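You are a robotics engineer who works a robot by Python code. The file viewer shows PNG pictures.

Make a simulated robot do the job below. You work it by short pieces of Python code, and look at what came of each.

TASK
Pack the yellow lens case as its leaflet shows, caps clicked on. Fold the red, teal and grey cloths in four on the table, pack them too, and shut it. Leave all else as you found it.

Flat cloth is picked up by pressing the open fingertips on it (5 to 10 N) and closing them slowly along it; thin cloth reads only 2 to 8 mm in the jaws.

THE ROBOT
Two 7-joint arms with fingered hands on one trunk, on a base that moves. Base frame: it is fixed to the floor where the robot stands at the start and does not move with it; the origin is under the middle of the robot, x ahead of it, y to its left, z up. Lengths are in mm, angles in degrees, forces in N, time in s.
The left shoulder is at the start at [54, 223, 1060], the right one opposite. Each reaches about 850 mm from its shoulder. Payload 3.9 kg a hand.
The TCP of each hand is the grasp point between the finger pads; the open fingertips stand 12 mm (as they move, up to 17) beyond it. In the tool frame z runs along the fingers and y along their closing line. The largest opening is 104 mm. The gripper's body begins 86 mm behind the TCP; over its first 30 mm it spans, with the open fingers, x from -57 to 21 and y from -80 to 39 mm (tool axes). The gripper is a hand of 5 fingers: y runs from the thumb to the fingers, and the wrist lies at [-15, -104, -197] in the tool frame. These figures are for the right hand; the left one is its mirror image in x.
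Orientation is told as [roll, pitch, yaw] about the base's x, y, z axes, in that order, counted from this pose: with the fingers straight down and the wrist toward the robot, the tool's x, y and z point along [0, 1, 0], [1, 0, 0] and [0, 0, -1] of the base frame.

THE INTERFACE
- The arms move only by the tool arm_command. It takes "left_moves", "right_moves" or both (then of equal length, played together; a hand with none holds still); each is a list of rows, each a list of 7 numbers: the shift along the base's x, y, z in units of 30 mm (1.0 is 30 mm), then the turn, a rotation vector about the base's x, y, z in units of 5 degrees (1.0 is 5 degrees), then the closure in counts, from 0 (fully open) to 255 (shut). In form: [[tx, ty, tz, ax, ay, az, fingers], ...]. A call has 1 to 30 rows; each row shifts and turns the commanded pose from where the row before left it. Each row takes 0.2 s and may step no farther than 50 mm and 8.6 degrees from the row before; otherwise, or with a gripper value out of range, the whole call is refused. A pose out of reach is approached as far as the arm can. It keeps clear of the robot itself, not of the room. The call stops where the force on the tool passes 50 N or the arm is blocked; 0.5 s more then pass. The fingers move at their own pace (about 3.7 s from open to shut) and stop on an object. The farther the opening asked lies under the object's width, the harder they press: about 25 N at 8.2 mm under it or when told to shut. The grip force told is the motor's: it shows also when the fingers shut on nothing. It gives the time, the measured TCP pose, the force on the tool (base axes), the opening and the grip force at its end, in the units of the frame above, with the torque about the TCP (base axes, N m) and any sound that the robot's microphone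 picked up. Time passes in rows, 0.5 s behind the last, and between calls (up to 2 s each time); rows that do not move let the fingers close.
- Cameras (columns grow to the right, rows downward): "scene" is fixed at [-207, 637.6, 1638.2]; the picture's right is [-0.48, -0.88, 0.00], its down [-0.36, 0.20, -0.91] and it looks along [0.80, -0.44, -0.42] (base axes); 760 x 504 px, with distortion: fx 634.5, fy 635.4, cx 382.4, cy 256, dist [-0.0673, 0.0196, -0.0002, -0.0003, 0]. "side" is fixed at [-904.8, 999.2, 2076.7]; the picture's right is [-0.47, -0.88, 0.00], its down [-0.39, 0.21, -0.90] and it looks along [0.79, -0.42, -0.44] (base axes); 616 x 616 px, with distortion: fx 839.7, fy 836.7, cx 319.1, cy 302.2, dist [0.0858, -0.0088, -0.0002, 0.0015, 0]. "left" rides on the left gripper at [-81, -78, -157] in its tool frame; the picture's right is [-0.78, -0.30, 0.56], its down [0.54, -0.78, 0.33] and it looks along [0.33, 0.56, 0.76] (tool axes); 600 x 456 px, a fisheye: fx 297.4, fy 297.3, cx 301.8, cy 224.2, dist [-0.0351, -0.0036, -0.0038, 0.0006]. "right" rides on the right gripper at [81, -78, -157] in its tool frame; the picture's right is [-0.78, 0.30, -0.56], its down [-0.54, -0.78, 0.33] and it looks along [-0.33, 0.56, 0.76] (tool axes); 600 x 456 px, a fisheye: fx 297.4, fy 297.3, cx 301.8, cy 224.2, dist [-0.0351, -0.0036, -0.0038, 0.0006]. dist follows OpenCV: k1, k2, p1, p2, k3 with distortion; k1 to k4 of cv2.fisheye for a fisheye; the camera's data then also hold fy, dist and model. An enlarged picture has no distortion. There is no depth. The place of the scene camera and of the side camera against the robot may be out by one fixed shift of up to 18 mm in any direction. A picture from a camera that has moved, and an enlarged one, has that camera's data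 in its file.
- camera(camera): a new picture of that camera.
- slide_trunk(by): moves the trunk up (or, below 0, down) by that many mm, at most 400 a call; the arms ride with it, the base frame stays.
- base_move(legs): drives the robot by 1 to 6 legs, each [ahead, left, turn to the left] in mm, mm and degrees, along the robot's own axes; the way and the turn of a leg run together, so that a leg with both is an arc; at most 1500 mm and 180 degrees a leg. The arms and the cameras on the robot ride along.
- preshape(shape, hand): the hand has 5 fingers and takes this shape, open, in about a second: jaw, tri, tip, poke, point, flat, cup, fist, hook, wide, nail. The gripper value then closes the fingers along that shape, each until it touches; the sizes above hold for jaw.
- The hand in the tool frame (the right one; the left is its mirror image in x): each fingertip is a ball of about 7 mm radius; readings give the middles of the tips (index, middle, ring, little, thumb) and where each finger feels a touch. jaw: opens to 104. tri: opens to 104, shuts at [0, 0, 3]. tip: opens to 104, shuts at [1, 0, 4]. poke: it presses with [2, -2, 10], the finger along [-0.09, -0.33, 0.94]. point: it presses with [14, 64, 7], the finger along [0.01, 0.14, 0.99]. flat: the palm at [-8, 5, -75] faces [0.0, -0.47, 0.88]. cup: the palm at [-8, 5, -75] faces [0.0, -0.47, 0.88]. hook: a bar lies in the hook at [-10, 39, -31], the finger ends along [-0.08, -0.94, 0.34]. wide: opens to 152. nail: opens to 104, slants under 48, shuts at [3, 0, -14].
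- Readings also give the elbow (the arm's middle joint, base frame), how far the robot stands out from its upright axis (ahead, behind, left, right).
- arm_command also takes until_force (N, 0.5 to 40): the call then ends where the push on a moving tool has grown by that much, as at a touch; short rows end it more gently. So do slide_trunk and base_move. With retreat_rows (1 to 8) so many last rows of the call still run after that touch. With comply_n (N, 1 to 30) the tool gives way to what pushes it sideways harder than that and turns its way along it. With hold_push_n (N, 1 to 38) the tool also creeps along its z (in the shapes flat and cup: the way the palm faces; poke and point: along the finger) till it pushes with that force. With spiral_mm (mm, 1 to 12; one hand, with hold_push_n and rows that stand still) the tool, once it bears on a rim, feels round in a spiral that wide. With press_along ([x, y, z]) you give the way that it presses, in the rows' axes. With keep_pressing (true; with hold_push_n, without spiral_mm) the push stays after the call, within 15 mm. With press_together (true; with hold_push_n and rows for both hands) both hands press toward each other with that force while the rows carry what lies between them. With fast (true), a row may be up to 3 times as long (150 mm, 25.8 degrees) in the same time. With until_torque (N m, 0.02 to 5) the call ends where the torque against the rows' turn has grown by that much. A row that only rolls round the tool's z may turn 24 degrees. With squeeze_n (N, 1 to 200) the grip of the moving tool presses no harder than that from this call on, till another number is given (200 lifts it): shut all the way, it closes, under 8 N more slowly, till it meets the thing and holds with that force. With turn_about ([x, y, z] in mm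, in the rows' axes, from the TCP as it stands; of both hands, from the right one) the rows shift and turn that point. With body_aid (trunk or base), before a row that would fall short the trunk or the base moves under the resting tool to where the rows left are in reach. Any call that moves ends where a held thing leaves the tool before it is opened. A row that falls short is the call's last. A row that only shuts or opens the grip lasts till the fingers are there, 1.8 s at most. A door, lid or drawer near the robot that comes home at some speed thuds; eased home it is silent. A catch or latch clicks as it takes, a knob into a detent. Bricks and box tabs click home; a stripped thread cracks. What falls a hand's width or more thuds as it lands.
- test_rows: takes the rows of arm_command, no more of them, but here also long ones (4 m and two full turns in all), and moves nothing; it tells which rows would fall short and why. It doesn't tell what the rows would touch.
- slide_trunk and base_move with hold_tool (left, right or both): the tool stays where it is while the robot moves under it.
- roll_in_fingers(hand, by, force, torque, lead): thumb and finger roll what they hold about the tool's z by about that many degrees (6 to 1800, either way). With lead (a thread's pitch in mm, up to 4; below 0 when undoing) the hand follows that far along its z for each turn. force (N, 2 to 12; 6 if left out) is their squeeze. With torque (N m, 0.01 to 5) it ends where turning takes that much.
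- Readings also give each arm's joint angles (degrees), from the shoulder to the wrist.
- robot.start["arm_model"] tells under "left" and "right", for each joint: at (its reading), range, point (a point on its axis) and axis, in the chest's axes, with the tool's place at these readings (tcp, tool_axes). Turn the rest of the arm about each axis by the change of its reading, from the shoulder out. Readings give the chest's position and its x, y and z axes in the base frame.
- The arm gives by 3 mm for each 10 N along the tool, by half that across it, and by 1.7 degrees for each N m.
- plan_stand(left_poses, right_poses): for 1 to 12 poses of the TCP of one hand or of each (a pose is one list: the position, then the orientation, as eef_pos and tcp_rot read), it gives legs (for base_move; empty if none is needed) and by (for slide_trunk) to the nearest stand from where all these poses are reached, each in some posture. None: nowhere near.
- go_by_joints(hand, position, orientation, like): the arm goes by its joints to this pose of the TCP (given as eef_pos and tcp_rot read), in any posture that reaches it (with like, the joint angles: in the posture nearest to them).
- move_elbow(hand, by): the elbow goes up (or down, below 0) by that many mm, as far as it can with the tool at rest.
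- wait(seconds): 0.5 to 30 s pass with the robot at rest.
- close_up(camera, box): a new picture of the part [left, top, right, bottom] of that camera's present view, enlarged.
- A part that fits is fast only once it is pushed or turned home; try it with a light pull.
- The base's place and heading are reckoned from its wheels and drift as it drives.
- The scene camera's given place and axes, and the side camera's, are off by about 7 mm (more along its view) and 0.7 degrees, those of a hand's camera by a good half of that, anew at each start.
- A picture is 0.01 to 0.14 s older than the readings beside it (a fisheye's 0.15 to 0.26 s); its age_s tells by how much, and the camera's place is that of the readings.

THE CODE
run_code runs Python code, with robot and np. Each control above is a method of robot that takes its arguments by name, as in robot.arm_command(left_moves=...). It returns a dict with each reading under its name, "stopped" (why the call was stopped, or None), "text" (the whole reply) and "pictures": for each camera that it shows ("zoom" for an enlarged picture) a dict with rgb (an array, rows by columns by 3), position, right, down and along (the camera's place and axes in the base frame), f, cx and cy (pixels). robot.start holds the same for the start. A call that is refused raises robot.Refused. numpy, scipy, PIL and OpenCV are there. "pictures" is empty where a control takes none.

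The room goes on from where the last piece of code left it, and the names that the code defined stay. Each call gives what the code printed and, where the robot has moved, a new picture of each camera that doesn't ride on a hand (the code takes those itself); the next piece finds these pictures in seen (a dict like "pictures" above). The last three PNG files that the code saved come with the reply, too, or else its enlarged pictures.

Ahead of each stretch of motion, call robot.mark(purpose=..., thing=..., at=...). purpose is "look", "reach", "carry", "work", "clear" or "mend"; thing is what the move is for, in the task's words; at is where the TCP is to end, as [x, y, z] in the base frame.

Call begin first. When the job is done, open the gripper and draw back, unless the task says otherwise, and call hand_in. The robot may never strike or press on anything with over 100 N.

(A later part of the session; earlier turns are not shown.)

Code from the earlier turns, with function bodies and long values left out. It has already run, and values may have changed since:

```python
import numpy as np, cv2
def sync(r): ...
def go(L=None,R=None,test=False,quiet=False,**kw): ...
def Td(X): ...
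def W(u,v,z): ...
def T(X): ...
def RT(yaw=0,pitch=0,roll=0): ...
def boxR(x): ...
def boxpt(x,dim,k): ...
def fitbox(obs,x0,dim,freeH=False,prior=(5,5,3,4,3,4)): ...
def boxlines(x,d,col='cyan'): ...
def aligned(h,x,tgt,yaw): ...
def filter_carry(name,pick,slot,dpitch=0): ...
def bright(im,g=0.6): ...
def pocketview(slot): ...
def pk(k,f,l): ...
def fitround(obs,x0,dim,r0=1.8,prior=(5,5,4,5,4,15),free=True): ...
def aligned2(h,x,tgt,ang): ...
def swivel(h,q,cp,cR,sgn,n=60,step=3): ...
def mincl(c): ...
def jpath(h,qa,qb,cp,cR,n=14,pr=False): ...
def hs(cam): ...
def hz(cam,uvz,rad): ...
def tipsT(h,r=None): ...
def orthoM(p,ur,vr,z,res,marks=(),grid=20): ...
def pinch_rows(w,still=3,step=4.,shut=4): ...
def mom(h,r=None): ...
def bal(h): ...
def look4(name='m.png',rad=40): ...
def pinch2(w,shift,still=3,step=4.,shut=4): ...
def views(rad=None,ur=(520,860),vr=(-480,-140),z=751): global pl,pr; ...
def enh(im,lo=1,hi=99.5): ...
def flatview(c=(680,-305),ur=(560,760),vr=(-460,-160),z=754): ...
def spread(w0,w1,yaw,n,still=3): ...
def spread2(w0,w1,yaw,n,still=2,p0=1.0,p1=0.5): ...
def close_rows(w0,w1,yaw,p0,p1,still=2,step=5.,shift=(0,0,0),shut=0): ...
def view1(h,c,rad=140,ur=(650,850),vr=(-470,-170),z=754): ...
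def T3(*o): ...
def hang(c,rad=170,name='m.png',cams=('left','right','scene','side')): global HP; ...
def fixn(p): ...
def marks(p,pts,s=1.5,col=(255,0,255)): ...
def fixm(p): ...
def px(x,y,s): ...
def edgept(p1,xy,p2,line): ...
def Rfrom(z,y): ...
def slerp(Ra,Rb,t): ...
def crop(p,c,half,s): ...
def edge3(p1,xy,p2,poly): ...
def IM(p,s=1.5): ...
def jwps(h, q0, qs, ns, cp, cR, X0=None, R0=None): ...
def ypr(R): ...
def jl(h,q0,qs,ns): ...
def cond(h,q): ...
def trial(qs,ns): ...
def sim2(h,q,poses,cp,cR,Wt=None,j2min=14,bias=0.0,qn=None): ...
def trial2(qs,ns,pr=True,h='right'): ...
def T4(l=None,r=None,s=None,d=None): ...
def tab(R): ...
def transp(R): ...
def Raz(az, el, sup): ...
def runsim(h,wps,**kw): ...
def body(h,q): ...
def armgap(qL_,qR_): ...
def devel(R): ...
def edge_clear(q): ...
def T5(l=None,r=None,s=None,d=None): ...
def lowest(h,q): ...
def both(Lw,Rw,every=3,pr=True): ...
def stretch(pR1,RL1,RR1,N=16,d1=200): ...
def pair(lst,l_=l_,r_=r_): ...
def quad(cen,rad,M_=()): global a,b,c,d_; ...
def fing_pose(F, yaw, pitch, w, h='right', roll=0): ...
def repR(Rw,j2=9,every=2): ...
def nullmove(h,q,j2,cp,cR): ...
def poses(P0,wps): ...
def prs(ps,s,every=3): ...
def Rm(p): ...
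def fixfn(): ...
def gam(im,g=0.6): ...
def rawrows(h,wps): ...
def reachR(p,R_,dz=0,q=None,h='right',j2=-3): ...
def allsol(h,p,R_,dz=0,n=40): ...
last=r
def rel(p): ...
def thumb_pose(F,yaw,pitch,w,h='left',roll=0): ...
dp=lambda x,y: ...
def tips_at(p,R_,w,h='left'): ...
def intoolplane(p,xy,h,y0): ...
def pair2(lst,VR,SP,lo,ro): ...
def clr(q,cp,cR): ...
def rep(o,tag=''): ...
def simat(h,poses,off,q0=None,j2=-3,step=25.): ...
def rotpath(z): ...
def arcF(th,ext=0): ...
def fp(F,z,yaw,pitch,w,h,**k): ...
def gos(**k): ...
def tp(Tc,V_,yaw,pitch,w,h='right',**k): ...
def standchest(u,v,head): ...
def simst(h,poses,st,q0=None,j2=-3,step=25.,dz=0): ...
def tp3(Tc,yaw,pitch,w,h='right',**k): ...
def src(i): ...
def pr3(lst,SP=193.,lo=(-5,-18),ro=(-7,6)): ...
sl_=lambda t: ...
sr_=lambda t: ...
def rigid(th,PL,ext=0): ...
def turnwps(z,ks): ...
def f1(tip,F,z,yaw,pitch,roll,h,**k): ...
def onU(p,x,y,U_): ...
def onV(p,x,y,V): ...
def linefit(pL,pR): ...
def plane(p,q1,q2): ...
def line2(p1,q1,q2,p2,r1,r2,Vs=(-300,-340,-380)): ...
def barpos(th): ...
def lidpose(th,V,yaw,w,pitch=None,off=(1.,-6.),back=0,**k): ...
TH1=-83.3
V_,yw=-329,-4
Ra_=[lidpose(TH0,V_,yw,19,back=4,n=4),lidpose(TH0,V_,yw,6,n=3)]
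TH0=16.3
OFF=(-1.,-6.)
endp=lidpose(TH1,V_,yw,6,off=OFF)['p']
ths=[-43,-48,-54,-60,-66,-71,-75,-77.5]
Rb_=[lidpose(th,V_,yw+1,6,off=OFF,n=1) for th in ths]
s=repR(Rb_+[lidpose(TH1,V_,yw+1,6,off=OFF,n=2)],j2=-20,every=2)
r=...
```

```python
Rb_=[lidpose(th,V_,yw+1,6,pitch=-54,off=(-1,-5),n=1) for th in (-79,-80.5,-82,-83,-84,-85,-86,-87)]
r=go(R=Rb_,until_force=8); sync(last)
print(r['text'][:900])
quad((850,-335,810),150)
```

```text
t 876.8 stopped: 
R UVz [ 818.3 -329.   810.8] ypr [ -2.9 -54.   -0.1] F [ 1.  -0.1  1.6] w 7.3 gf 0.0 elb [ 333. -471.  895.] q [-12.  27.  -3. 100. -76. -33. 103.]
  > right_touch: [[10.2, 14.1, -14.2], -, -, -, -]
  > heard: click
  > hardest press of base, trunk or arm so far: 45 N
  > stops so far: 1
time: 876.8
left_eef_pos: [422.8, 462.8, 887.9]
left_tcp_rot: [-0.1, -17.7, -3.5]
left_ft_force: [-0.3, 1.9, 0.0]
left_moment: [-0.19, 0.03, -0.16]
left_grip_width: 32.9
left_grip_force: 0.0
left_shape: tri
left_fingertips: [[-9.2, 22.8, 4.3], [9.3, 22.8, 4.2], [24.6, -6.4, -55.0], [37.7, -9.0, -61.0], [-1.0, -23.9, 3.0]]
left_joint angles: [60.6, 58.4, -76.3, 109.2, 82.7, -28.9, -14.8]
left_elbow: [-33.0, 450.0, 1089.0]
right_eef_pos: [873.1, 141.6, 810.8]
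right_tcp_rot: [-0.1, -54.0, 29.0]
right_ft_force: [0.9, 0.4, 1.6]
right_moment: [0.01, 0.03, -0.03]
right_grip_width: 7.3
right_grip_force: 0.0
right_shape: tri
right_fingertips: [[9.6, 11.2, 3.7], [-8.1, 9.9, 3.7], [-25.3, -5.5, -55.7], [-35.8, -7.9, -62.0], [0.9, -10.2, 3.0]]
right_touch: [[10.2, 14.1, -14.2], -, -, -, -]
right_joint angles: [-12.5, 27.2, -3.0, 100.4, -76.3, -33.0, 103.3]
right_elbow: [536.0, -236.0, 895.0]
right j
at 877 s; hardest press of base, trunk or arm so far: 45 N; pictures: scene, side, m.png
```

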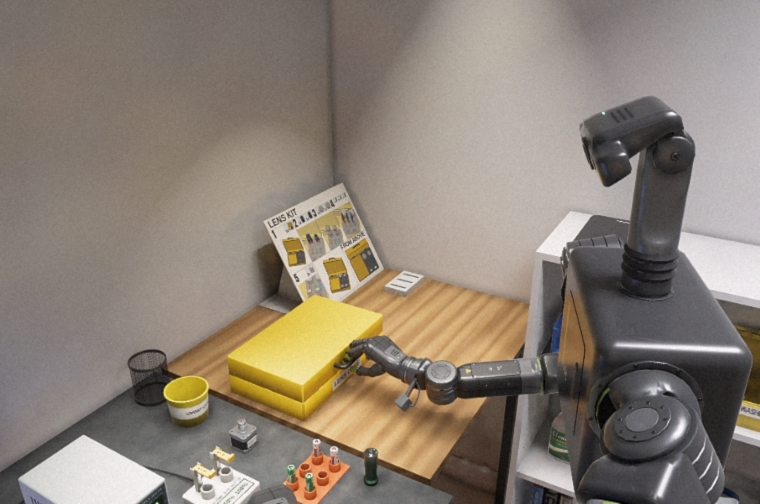

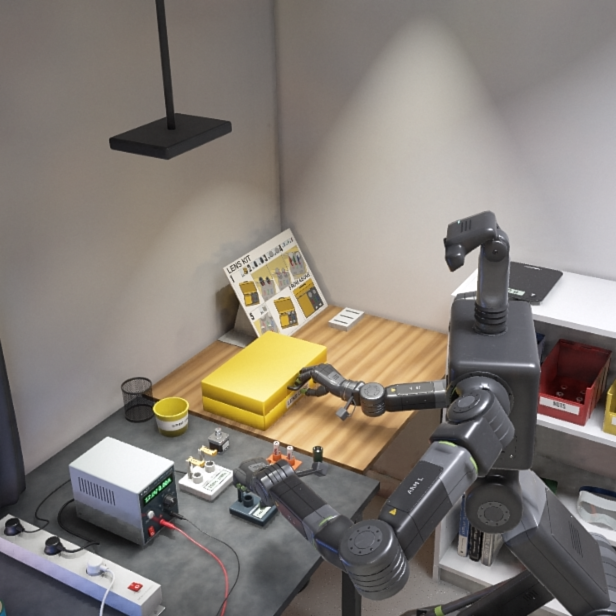

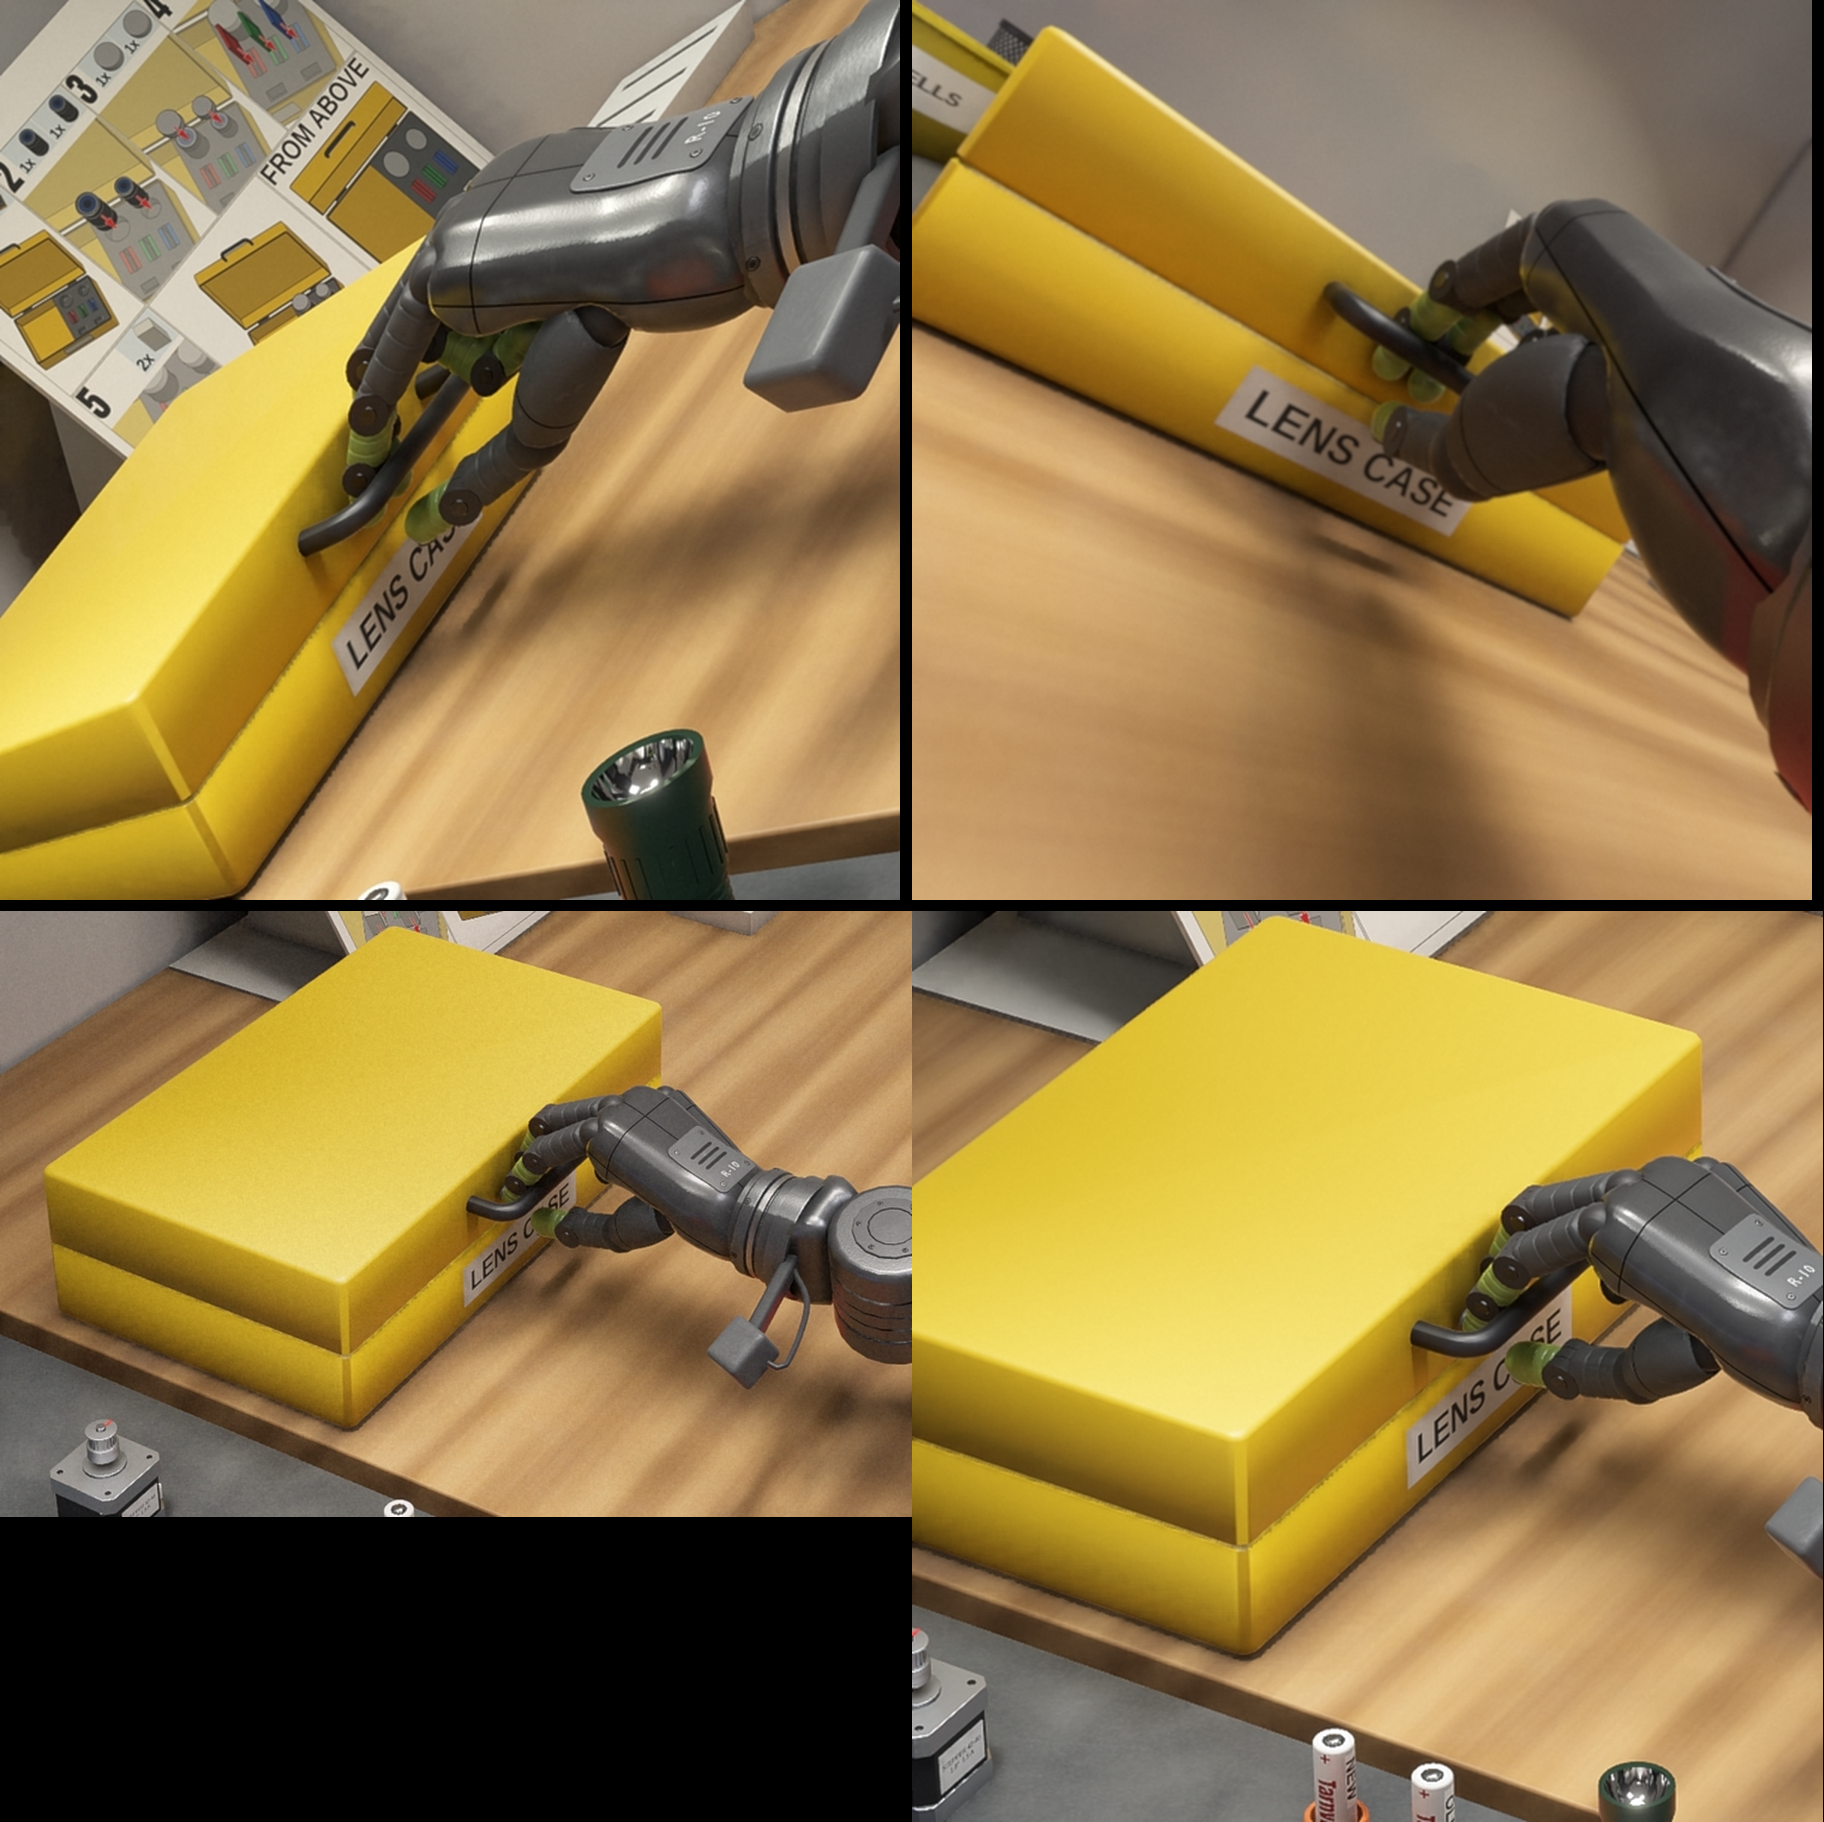

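```python
F0=tipsT('right')[[0,1]].mean(0); print(F0)
Rw=[fp((828,F0[1]),831,-3,-54,19,'right',n=3),fp((827,F0[1]),846,-3,-54,35,'right',n=3),fp((785,F0[1]),855,-3,-54,50,'right',n=3),
    dict(p=(705,-300,880),R=RT(-6,-52,0),g=0,n=9)]
s=repR(Rw,j2=-20,every=3)
Lw=[dict(n=5),dict(d=(0,0,0),g=0,n=13)]
t=go(R=Rw,L=Lw,test=True)
```

```text
[ 827.5 -328.7  817.2]
2 [ 815 -326  820] q [-13  27  -3 102 -74 -34 100] elb [ 330 -472  894] shelf 103 err 0.00 gap 326
5 [ 810 -325  829] q [-14  27  -3 105 -71 -34  98] elb [ 326 -476  896] shelf 99 err 0.00 gap 326
8 [ 763 -325  831] q [-22  26  -2 112 -75 -37  99] elb [ 286 -486  905] shelf 89 err 0.00 gap 326
11 [ 744 -317  848] q [-24  25  -3 118 -71 -40  92] elb [ 273 -486  907] shelf 89 err 0.00 gap 326
14 [ 724 -308  864] q [-26  24  -4 124 -68 -43  87] elb [ 260 -485  909] shelf 90 err 0.00 gap 326
17 [ 705 -300  880] q [-28  23  -5 129 -66 -46  82] elb [ 249 -482  910] shelf 93 err 0.00 gap 326
18 rows: every row is in reach
left fingertips at the last pose, as now bent (base frame): [[445.0, 452.0, 891.0], [446.0, 470.0, 891.0], [401.0, 489.0, 938.0], [398.0, 501.0, 943.0], [401.0, 464.0, 878.0]]
right fingertips at the last pose, as now bent (base frame): [[766.0, 118.0, 886.0], [773.0, 102.0, 885.0], [729.0, 62.0, 910.0], [728.0, 50.0, 912.0], [757.0, 104.0, 869.0]]
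at 877 s; hardest press of base, trunk or arm so far: 45 N; pictures: scene, side
```

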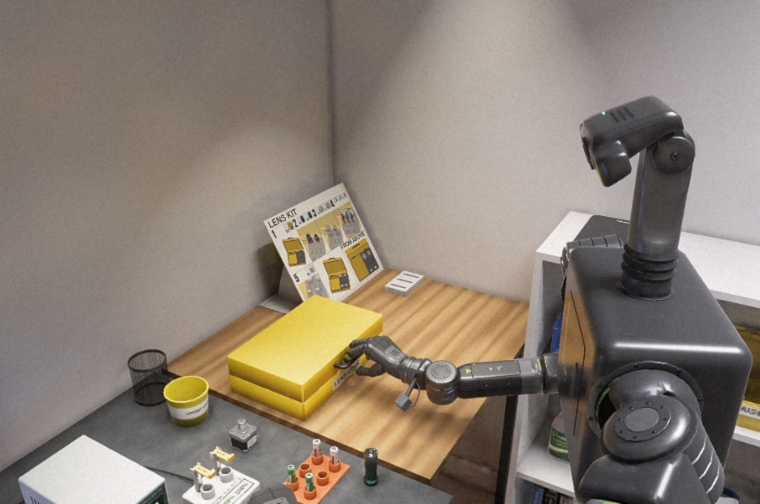

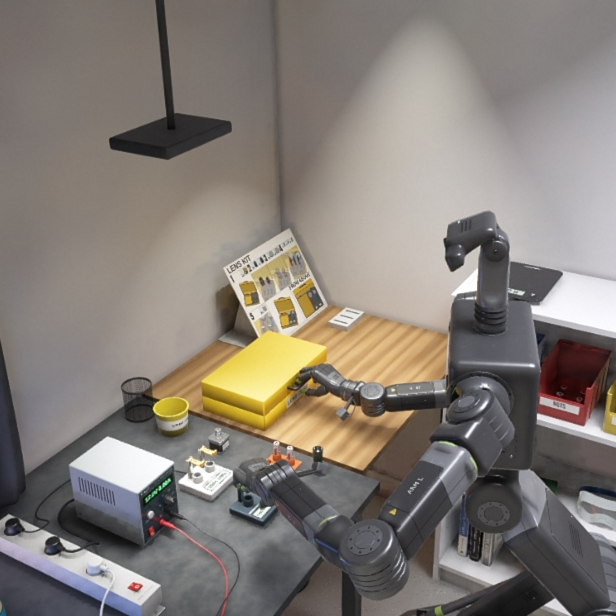

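```python
robot.mark(purpose='clear',thing='lens case lid',at=[float(x) for x in W(*Rw[-1]['p'])])
r=go(R=Rw,L=Lw)
print(edge_clear(np.array(last['right_joint angles'])))
quad((930,-340,800),190)
```

```text
t 881.0 stopped: 
L UVz [605.4 181.6 888.1] ypr [-35.4 -17.7  -0.1] F [ 1.   1.6 -0.2] w 97.6 gf 0.1 elb [ 212.  412. 1089.] q [ 61.  58. -76. 109.  83. -29. -15.]
R UVz [ 703.7 -300.3  879.8] ypr [ -6.  -52.1  -0. ] F [ 0.5 -0.2  0. ] w 98.0 gf 0.1 elb [ 249. -483.  913.] q [-29.  24.  -5. 129. -67. -46.  83.]
  > hardest press of base, trunk or arm so far: 45 N
  > stops so far: 1
90
at 885 s; hardest press of base, trunk or arm so far: 45 N; pictures: scene, side, m.png
```

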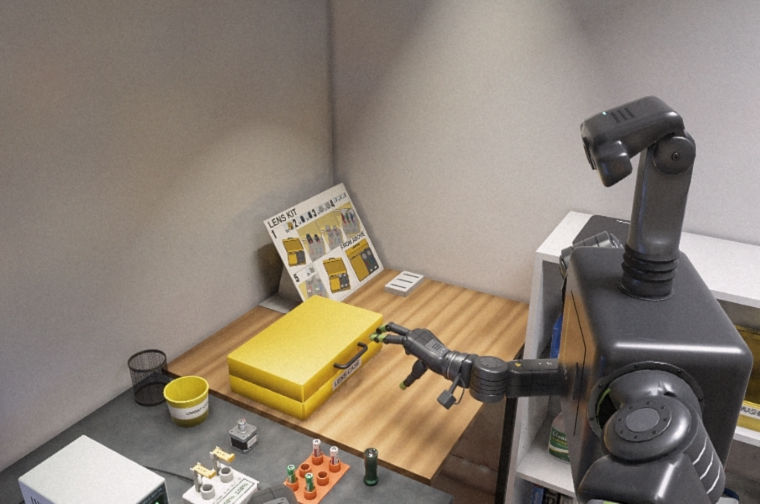

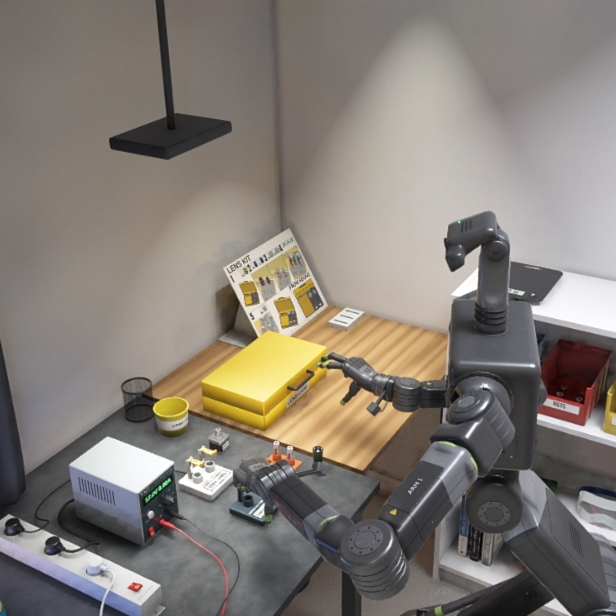

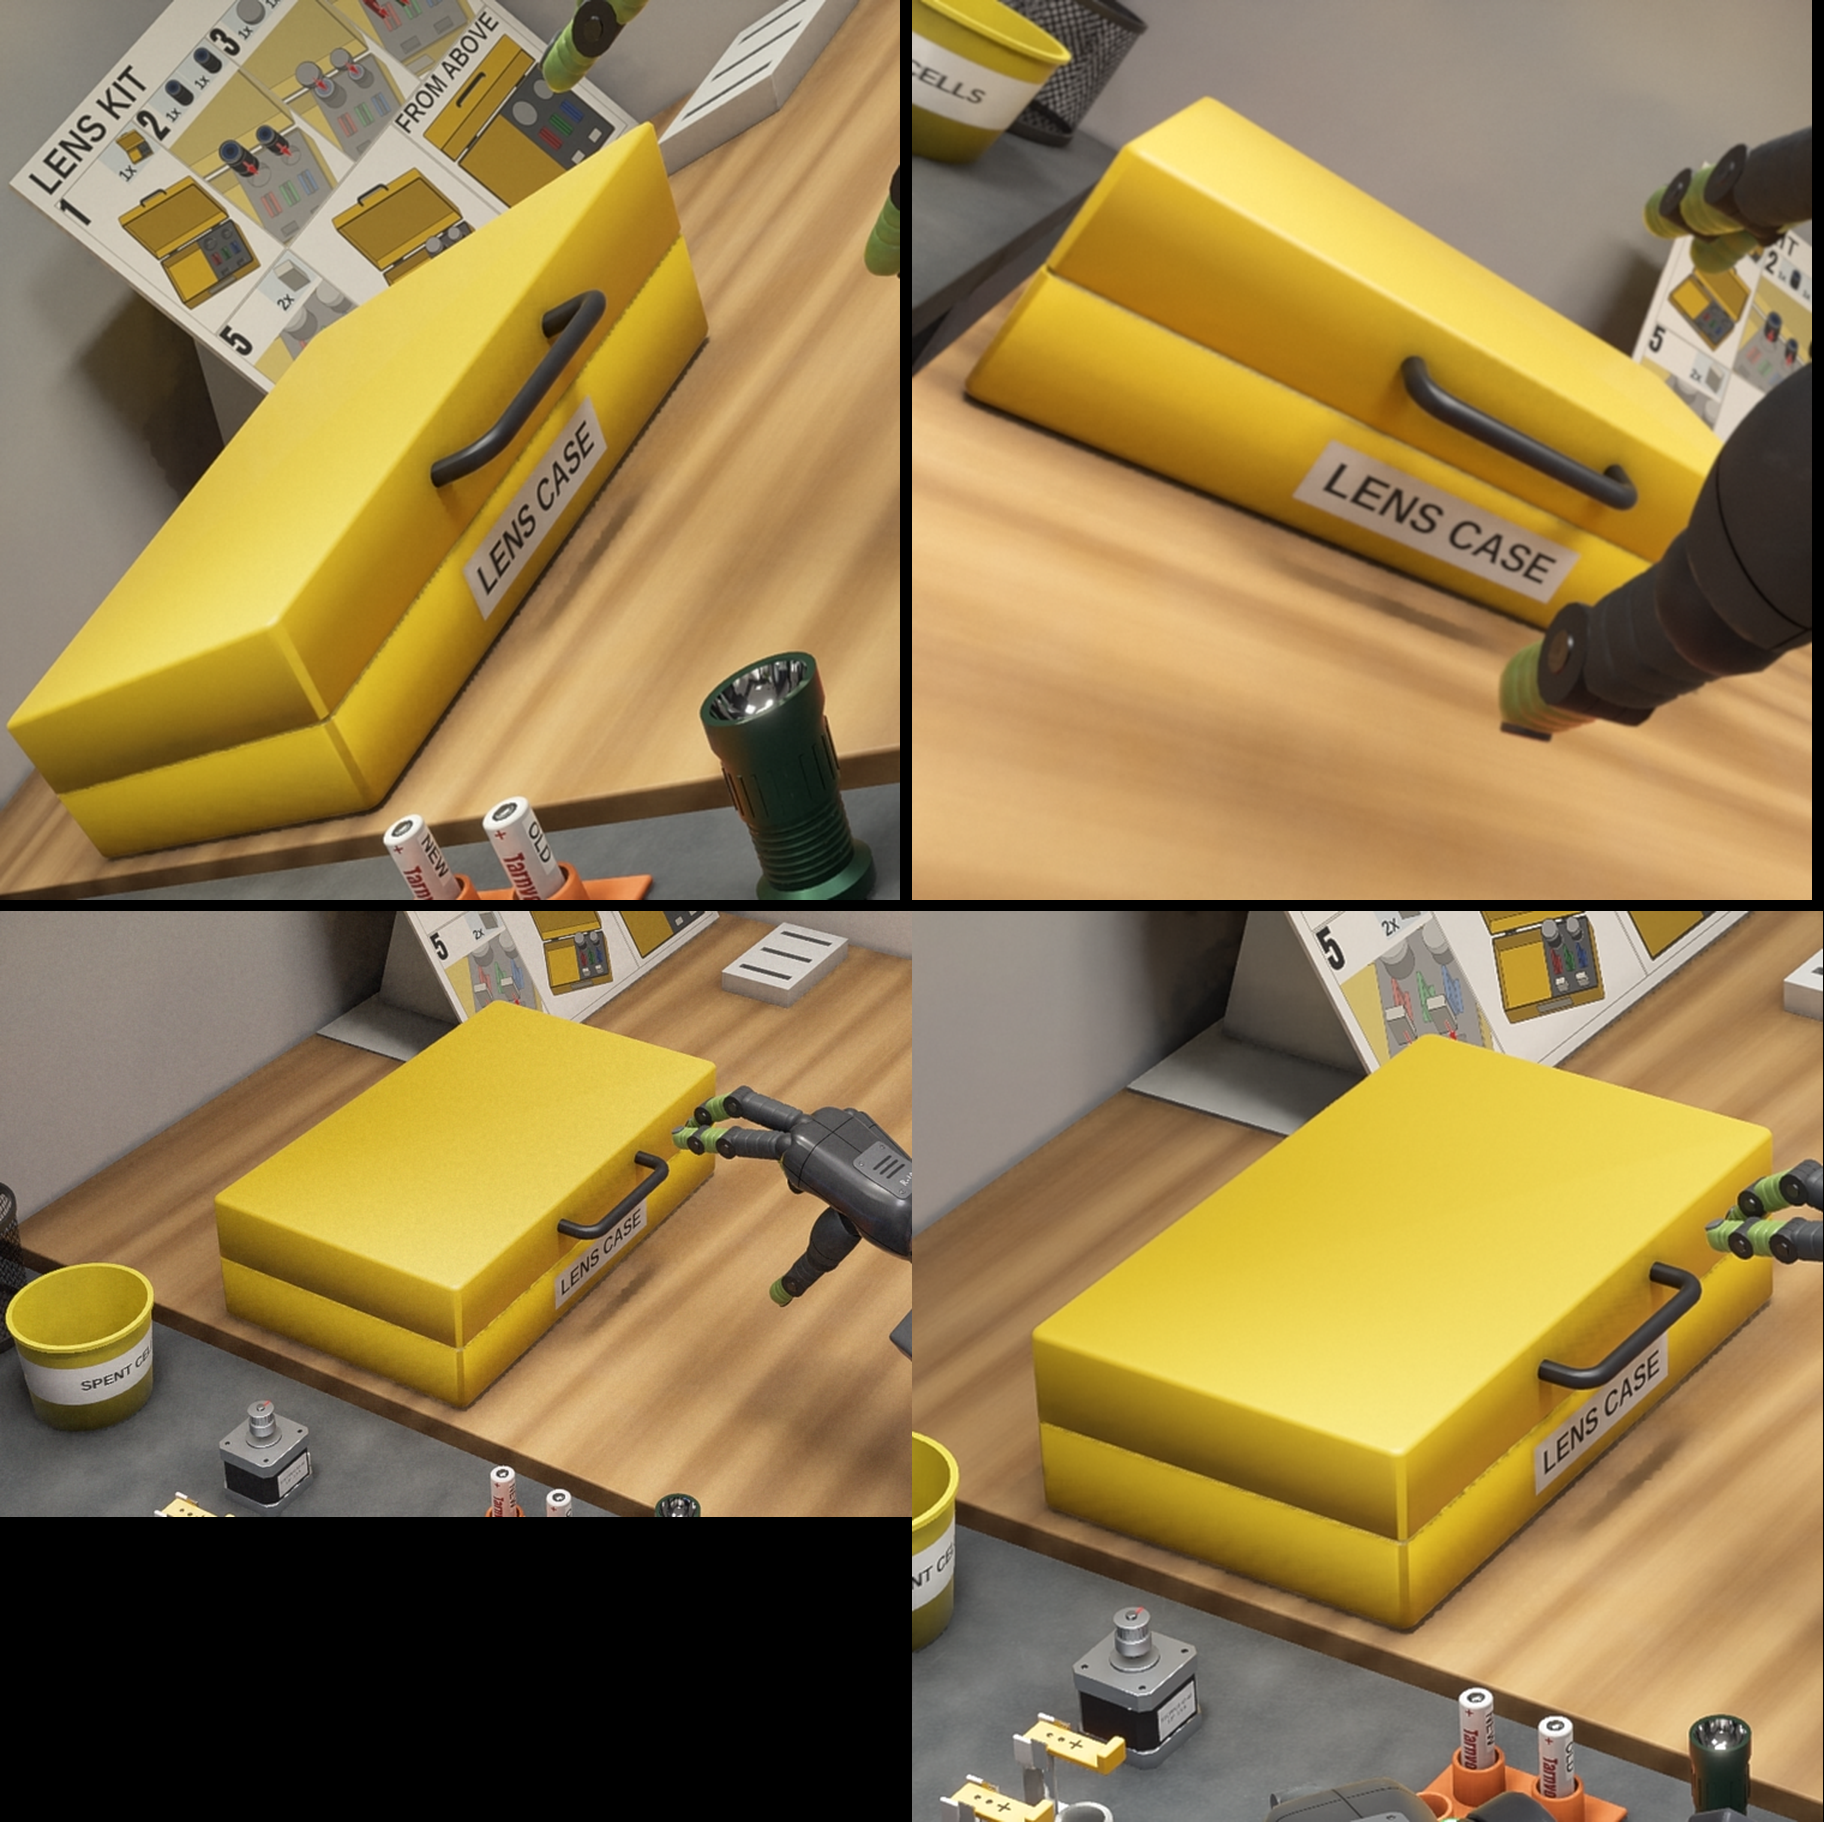

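```python
from PIL import Image
S=robot.start['pictures']
n1=robot.camera(camera='scene')['pictures']['scene']['rgb']; n2=robot.camera(camera='side')['pictures']['side']['rgb']
im=Image.new('RGB',(1520,504+616))
im.paste(Image.fromarray(np.uint8(S['scene']['rgb'])),(0,0)); im.paste(Image.fromarray(np.uint8(n1)),(760,0))
im.paste(Image.fromarray(np.uint8(S['side']['rgb'])),(0,504)); im.paste(Image.fromarray(np.uint8(n2)),(760,504))
im.save('o.png')
print(tipsT('right')[[0,1,4]], tipsT('left')[[0,1,4]], last['left_touch'] if 'left_touch' in last else None)
```

```text
[[ 742.8 -295.6  925.2]
 [ 741.8 -313.3  923.9]
 [ 668.6 -295.4  831. ]] [[646.2 141.6 903.4]
 [657.8 155.9 903. ]
 [559.8 214.4 869.3]] None
at 888 s; hardest press of base, trunk or arm so far: 45 N; pictures: o.png
```

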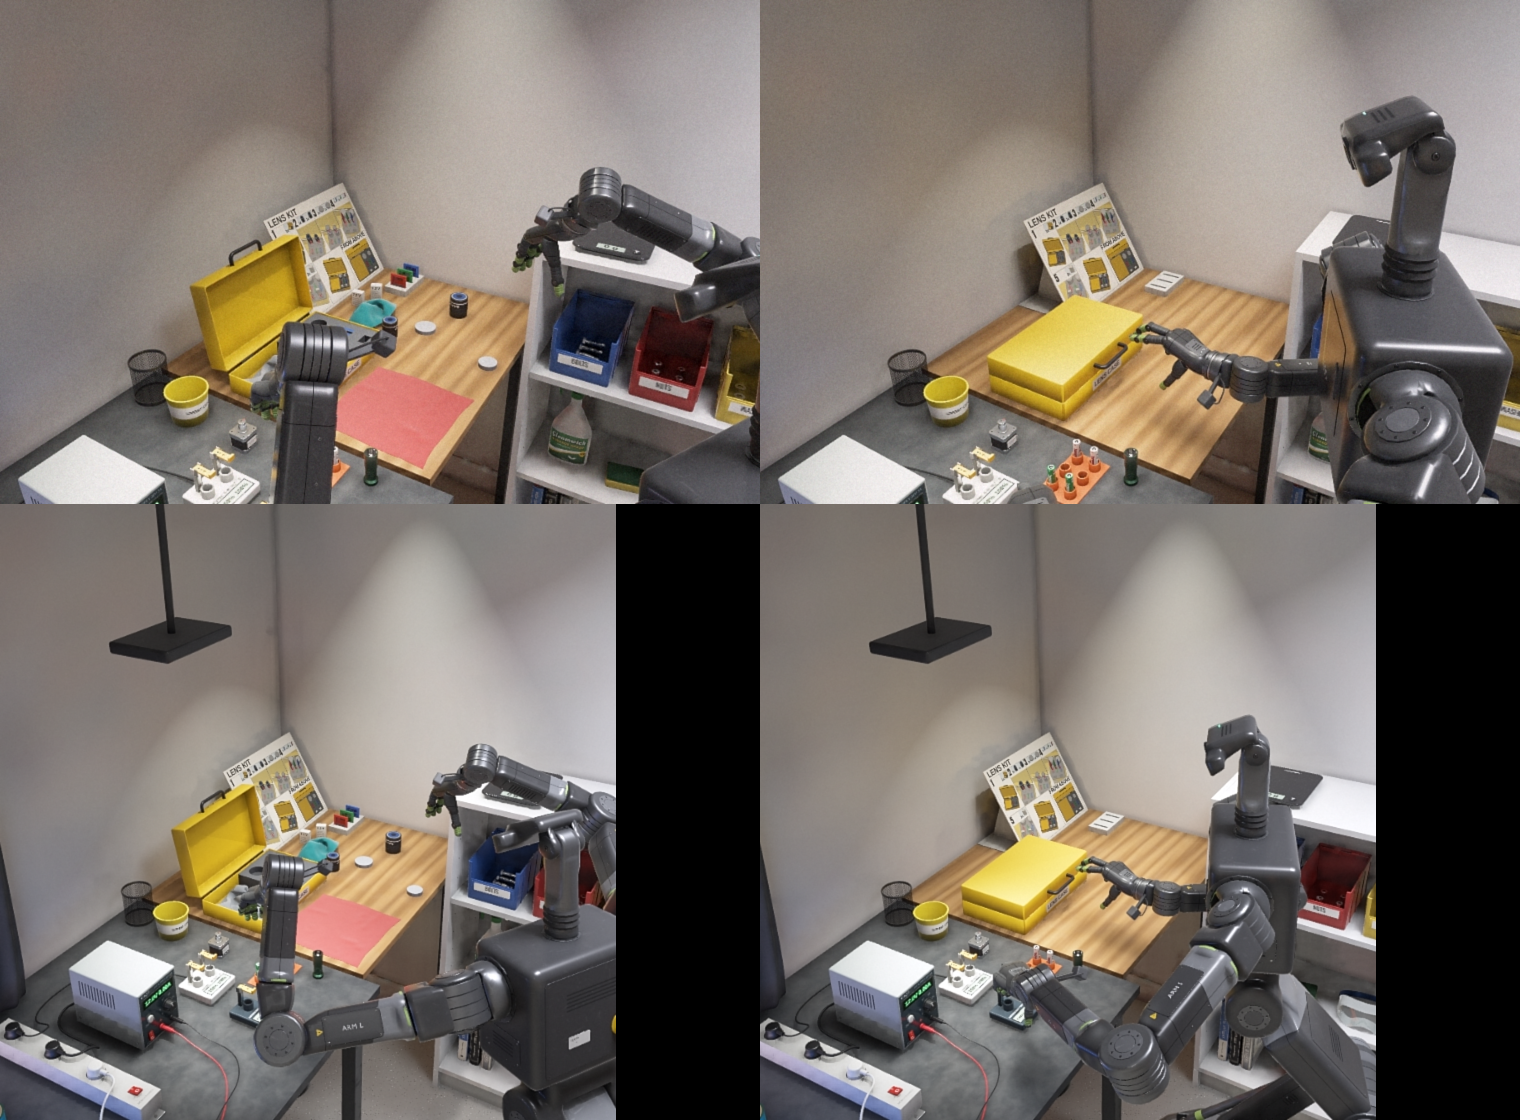

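Request:
hand_in()

```text
Handed in.
```

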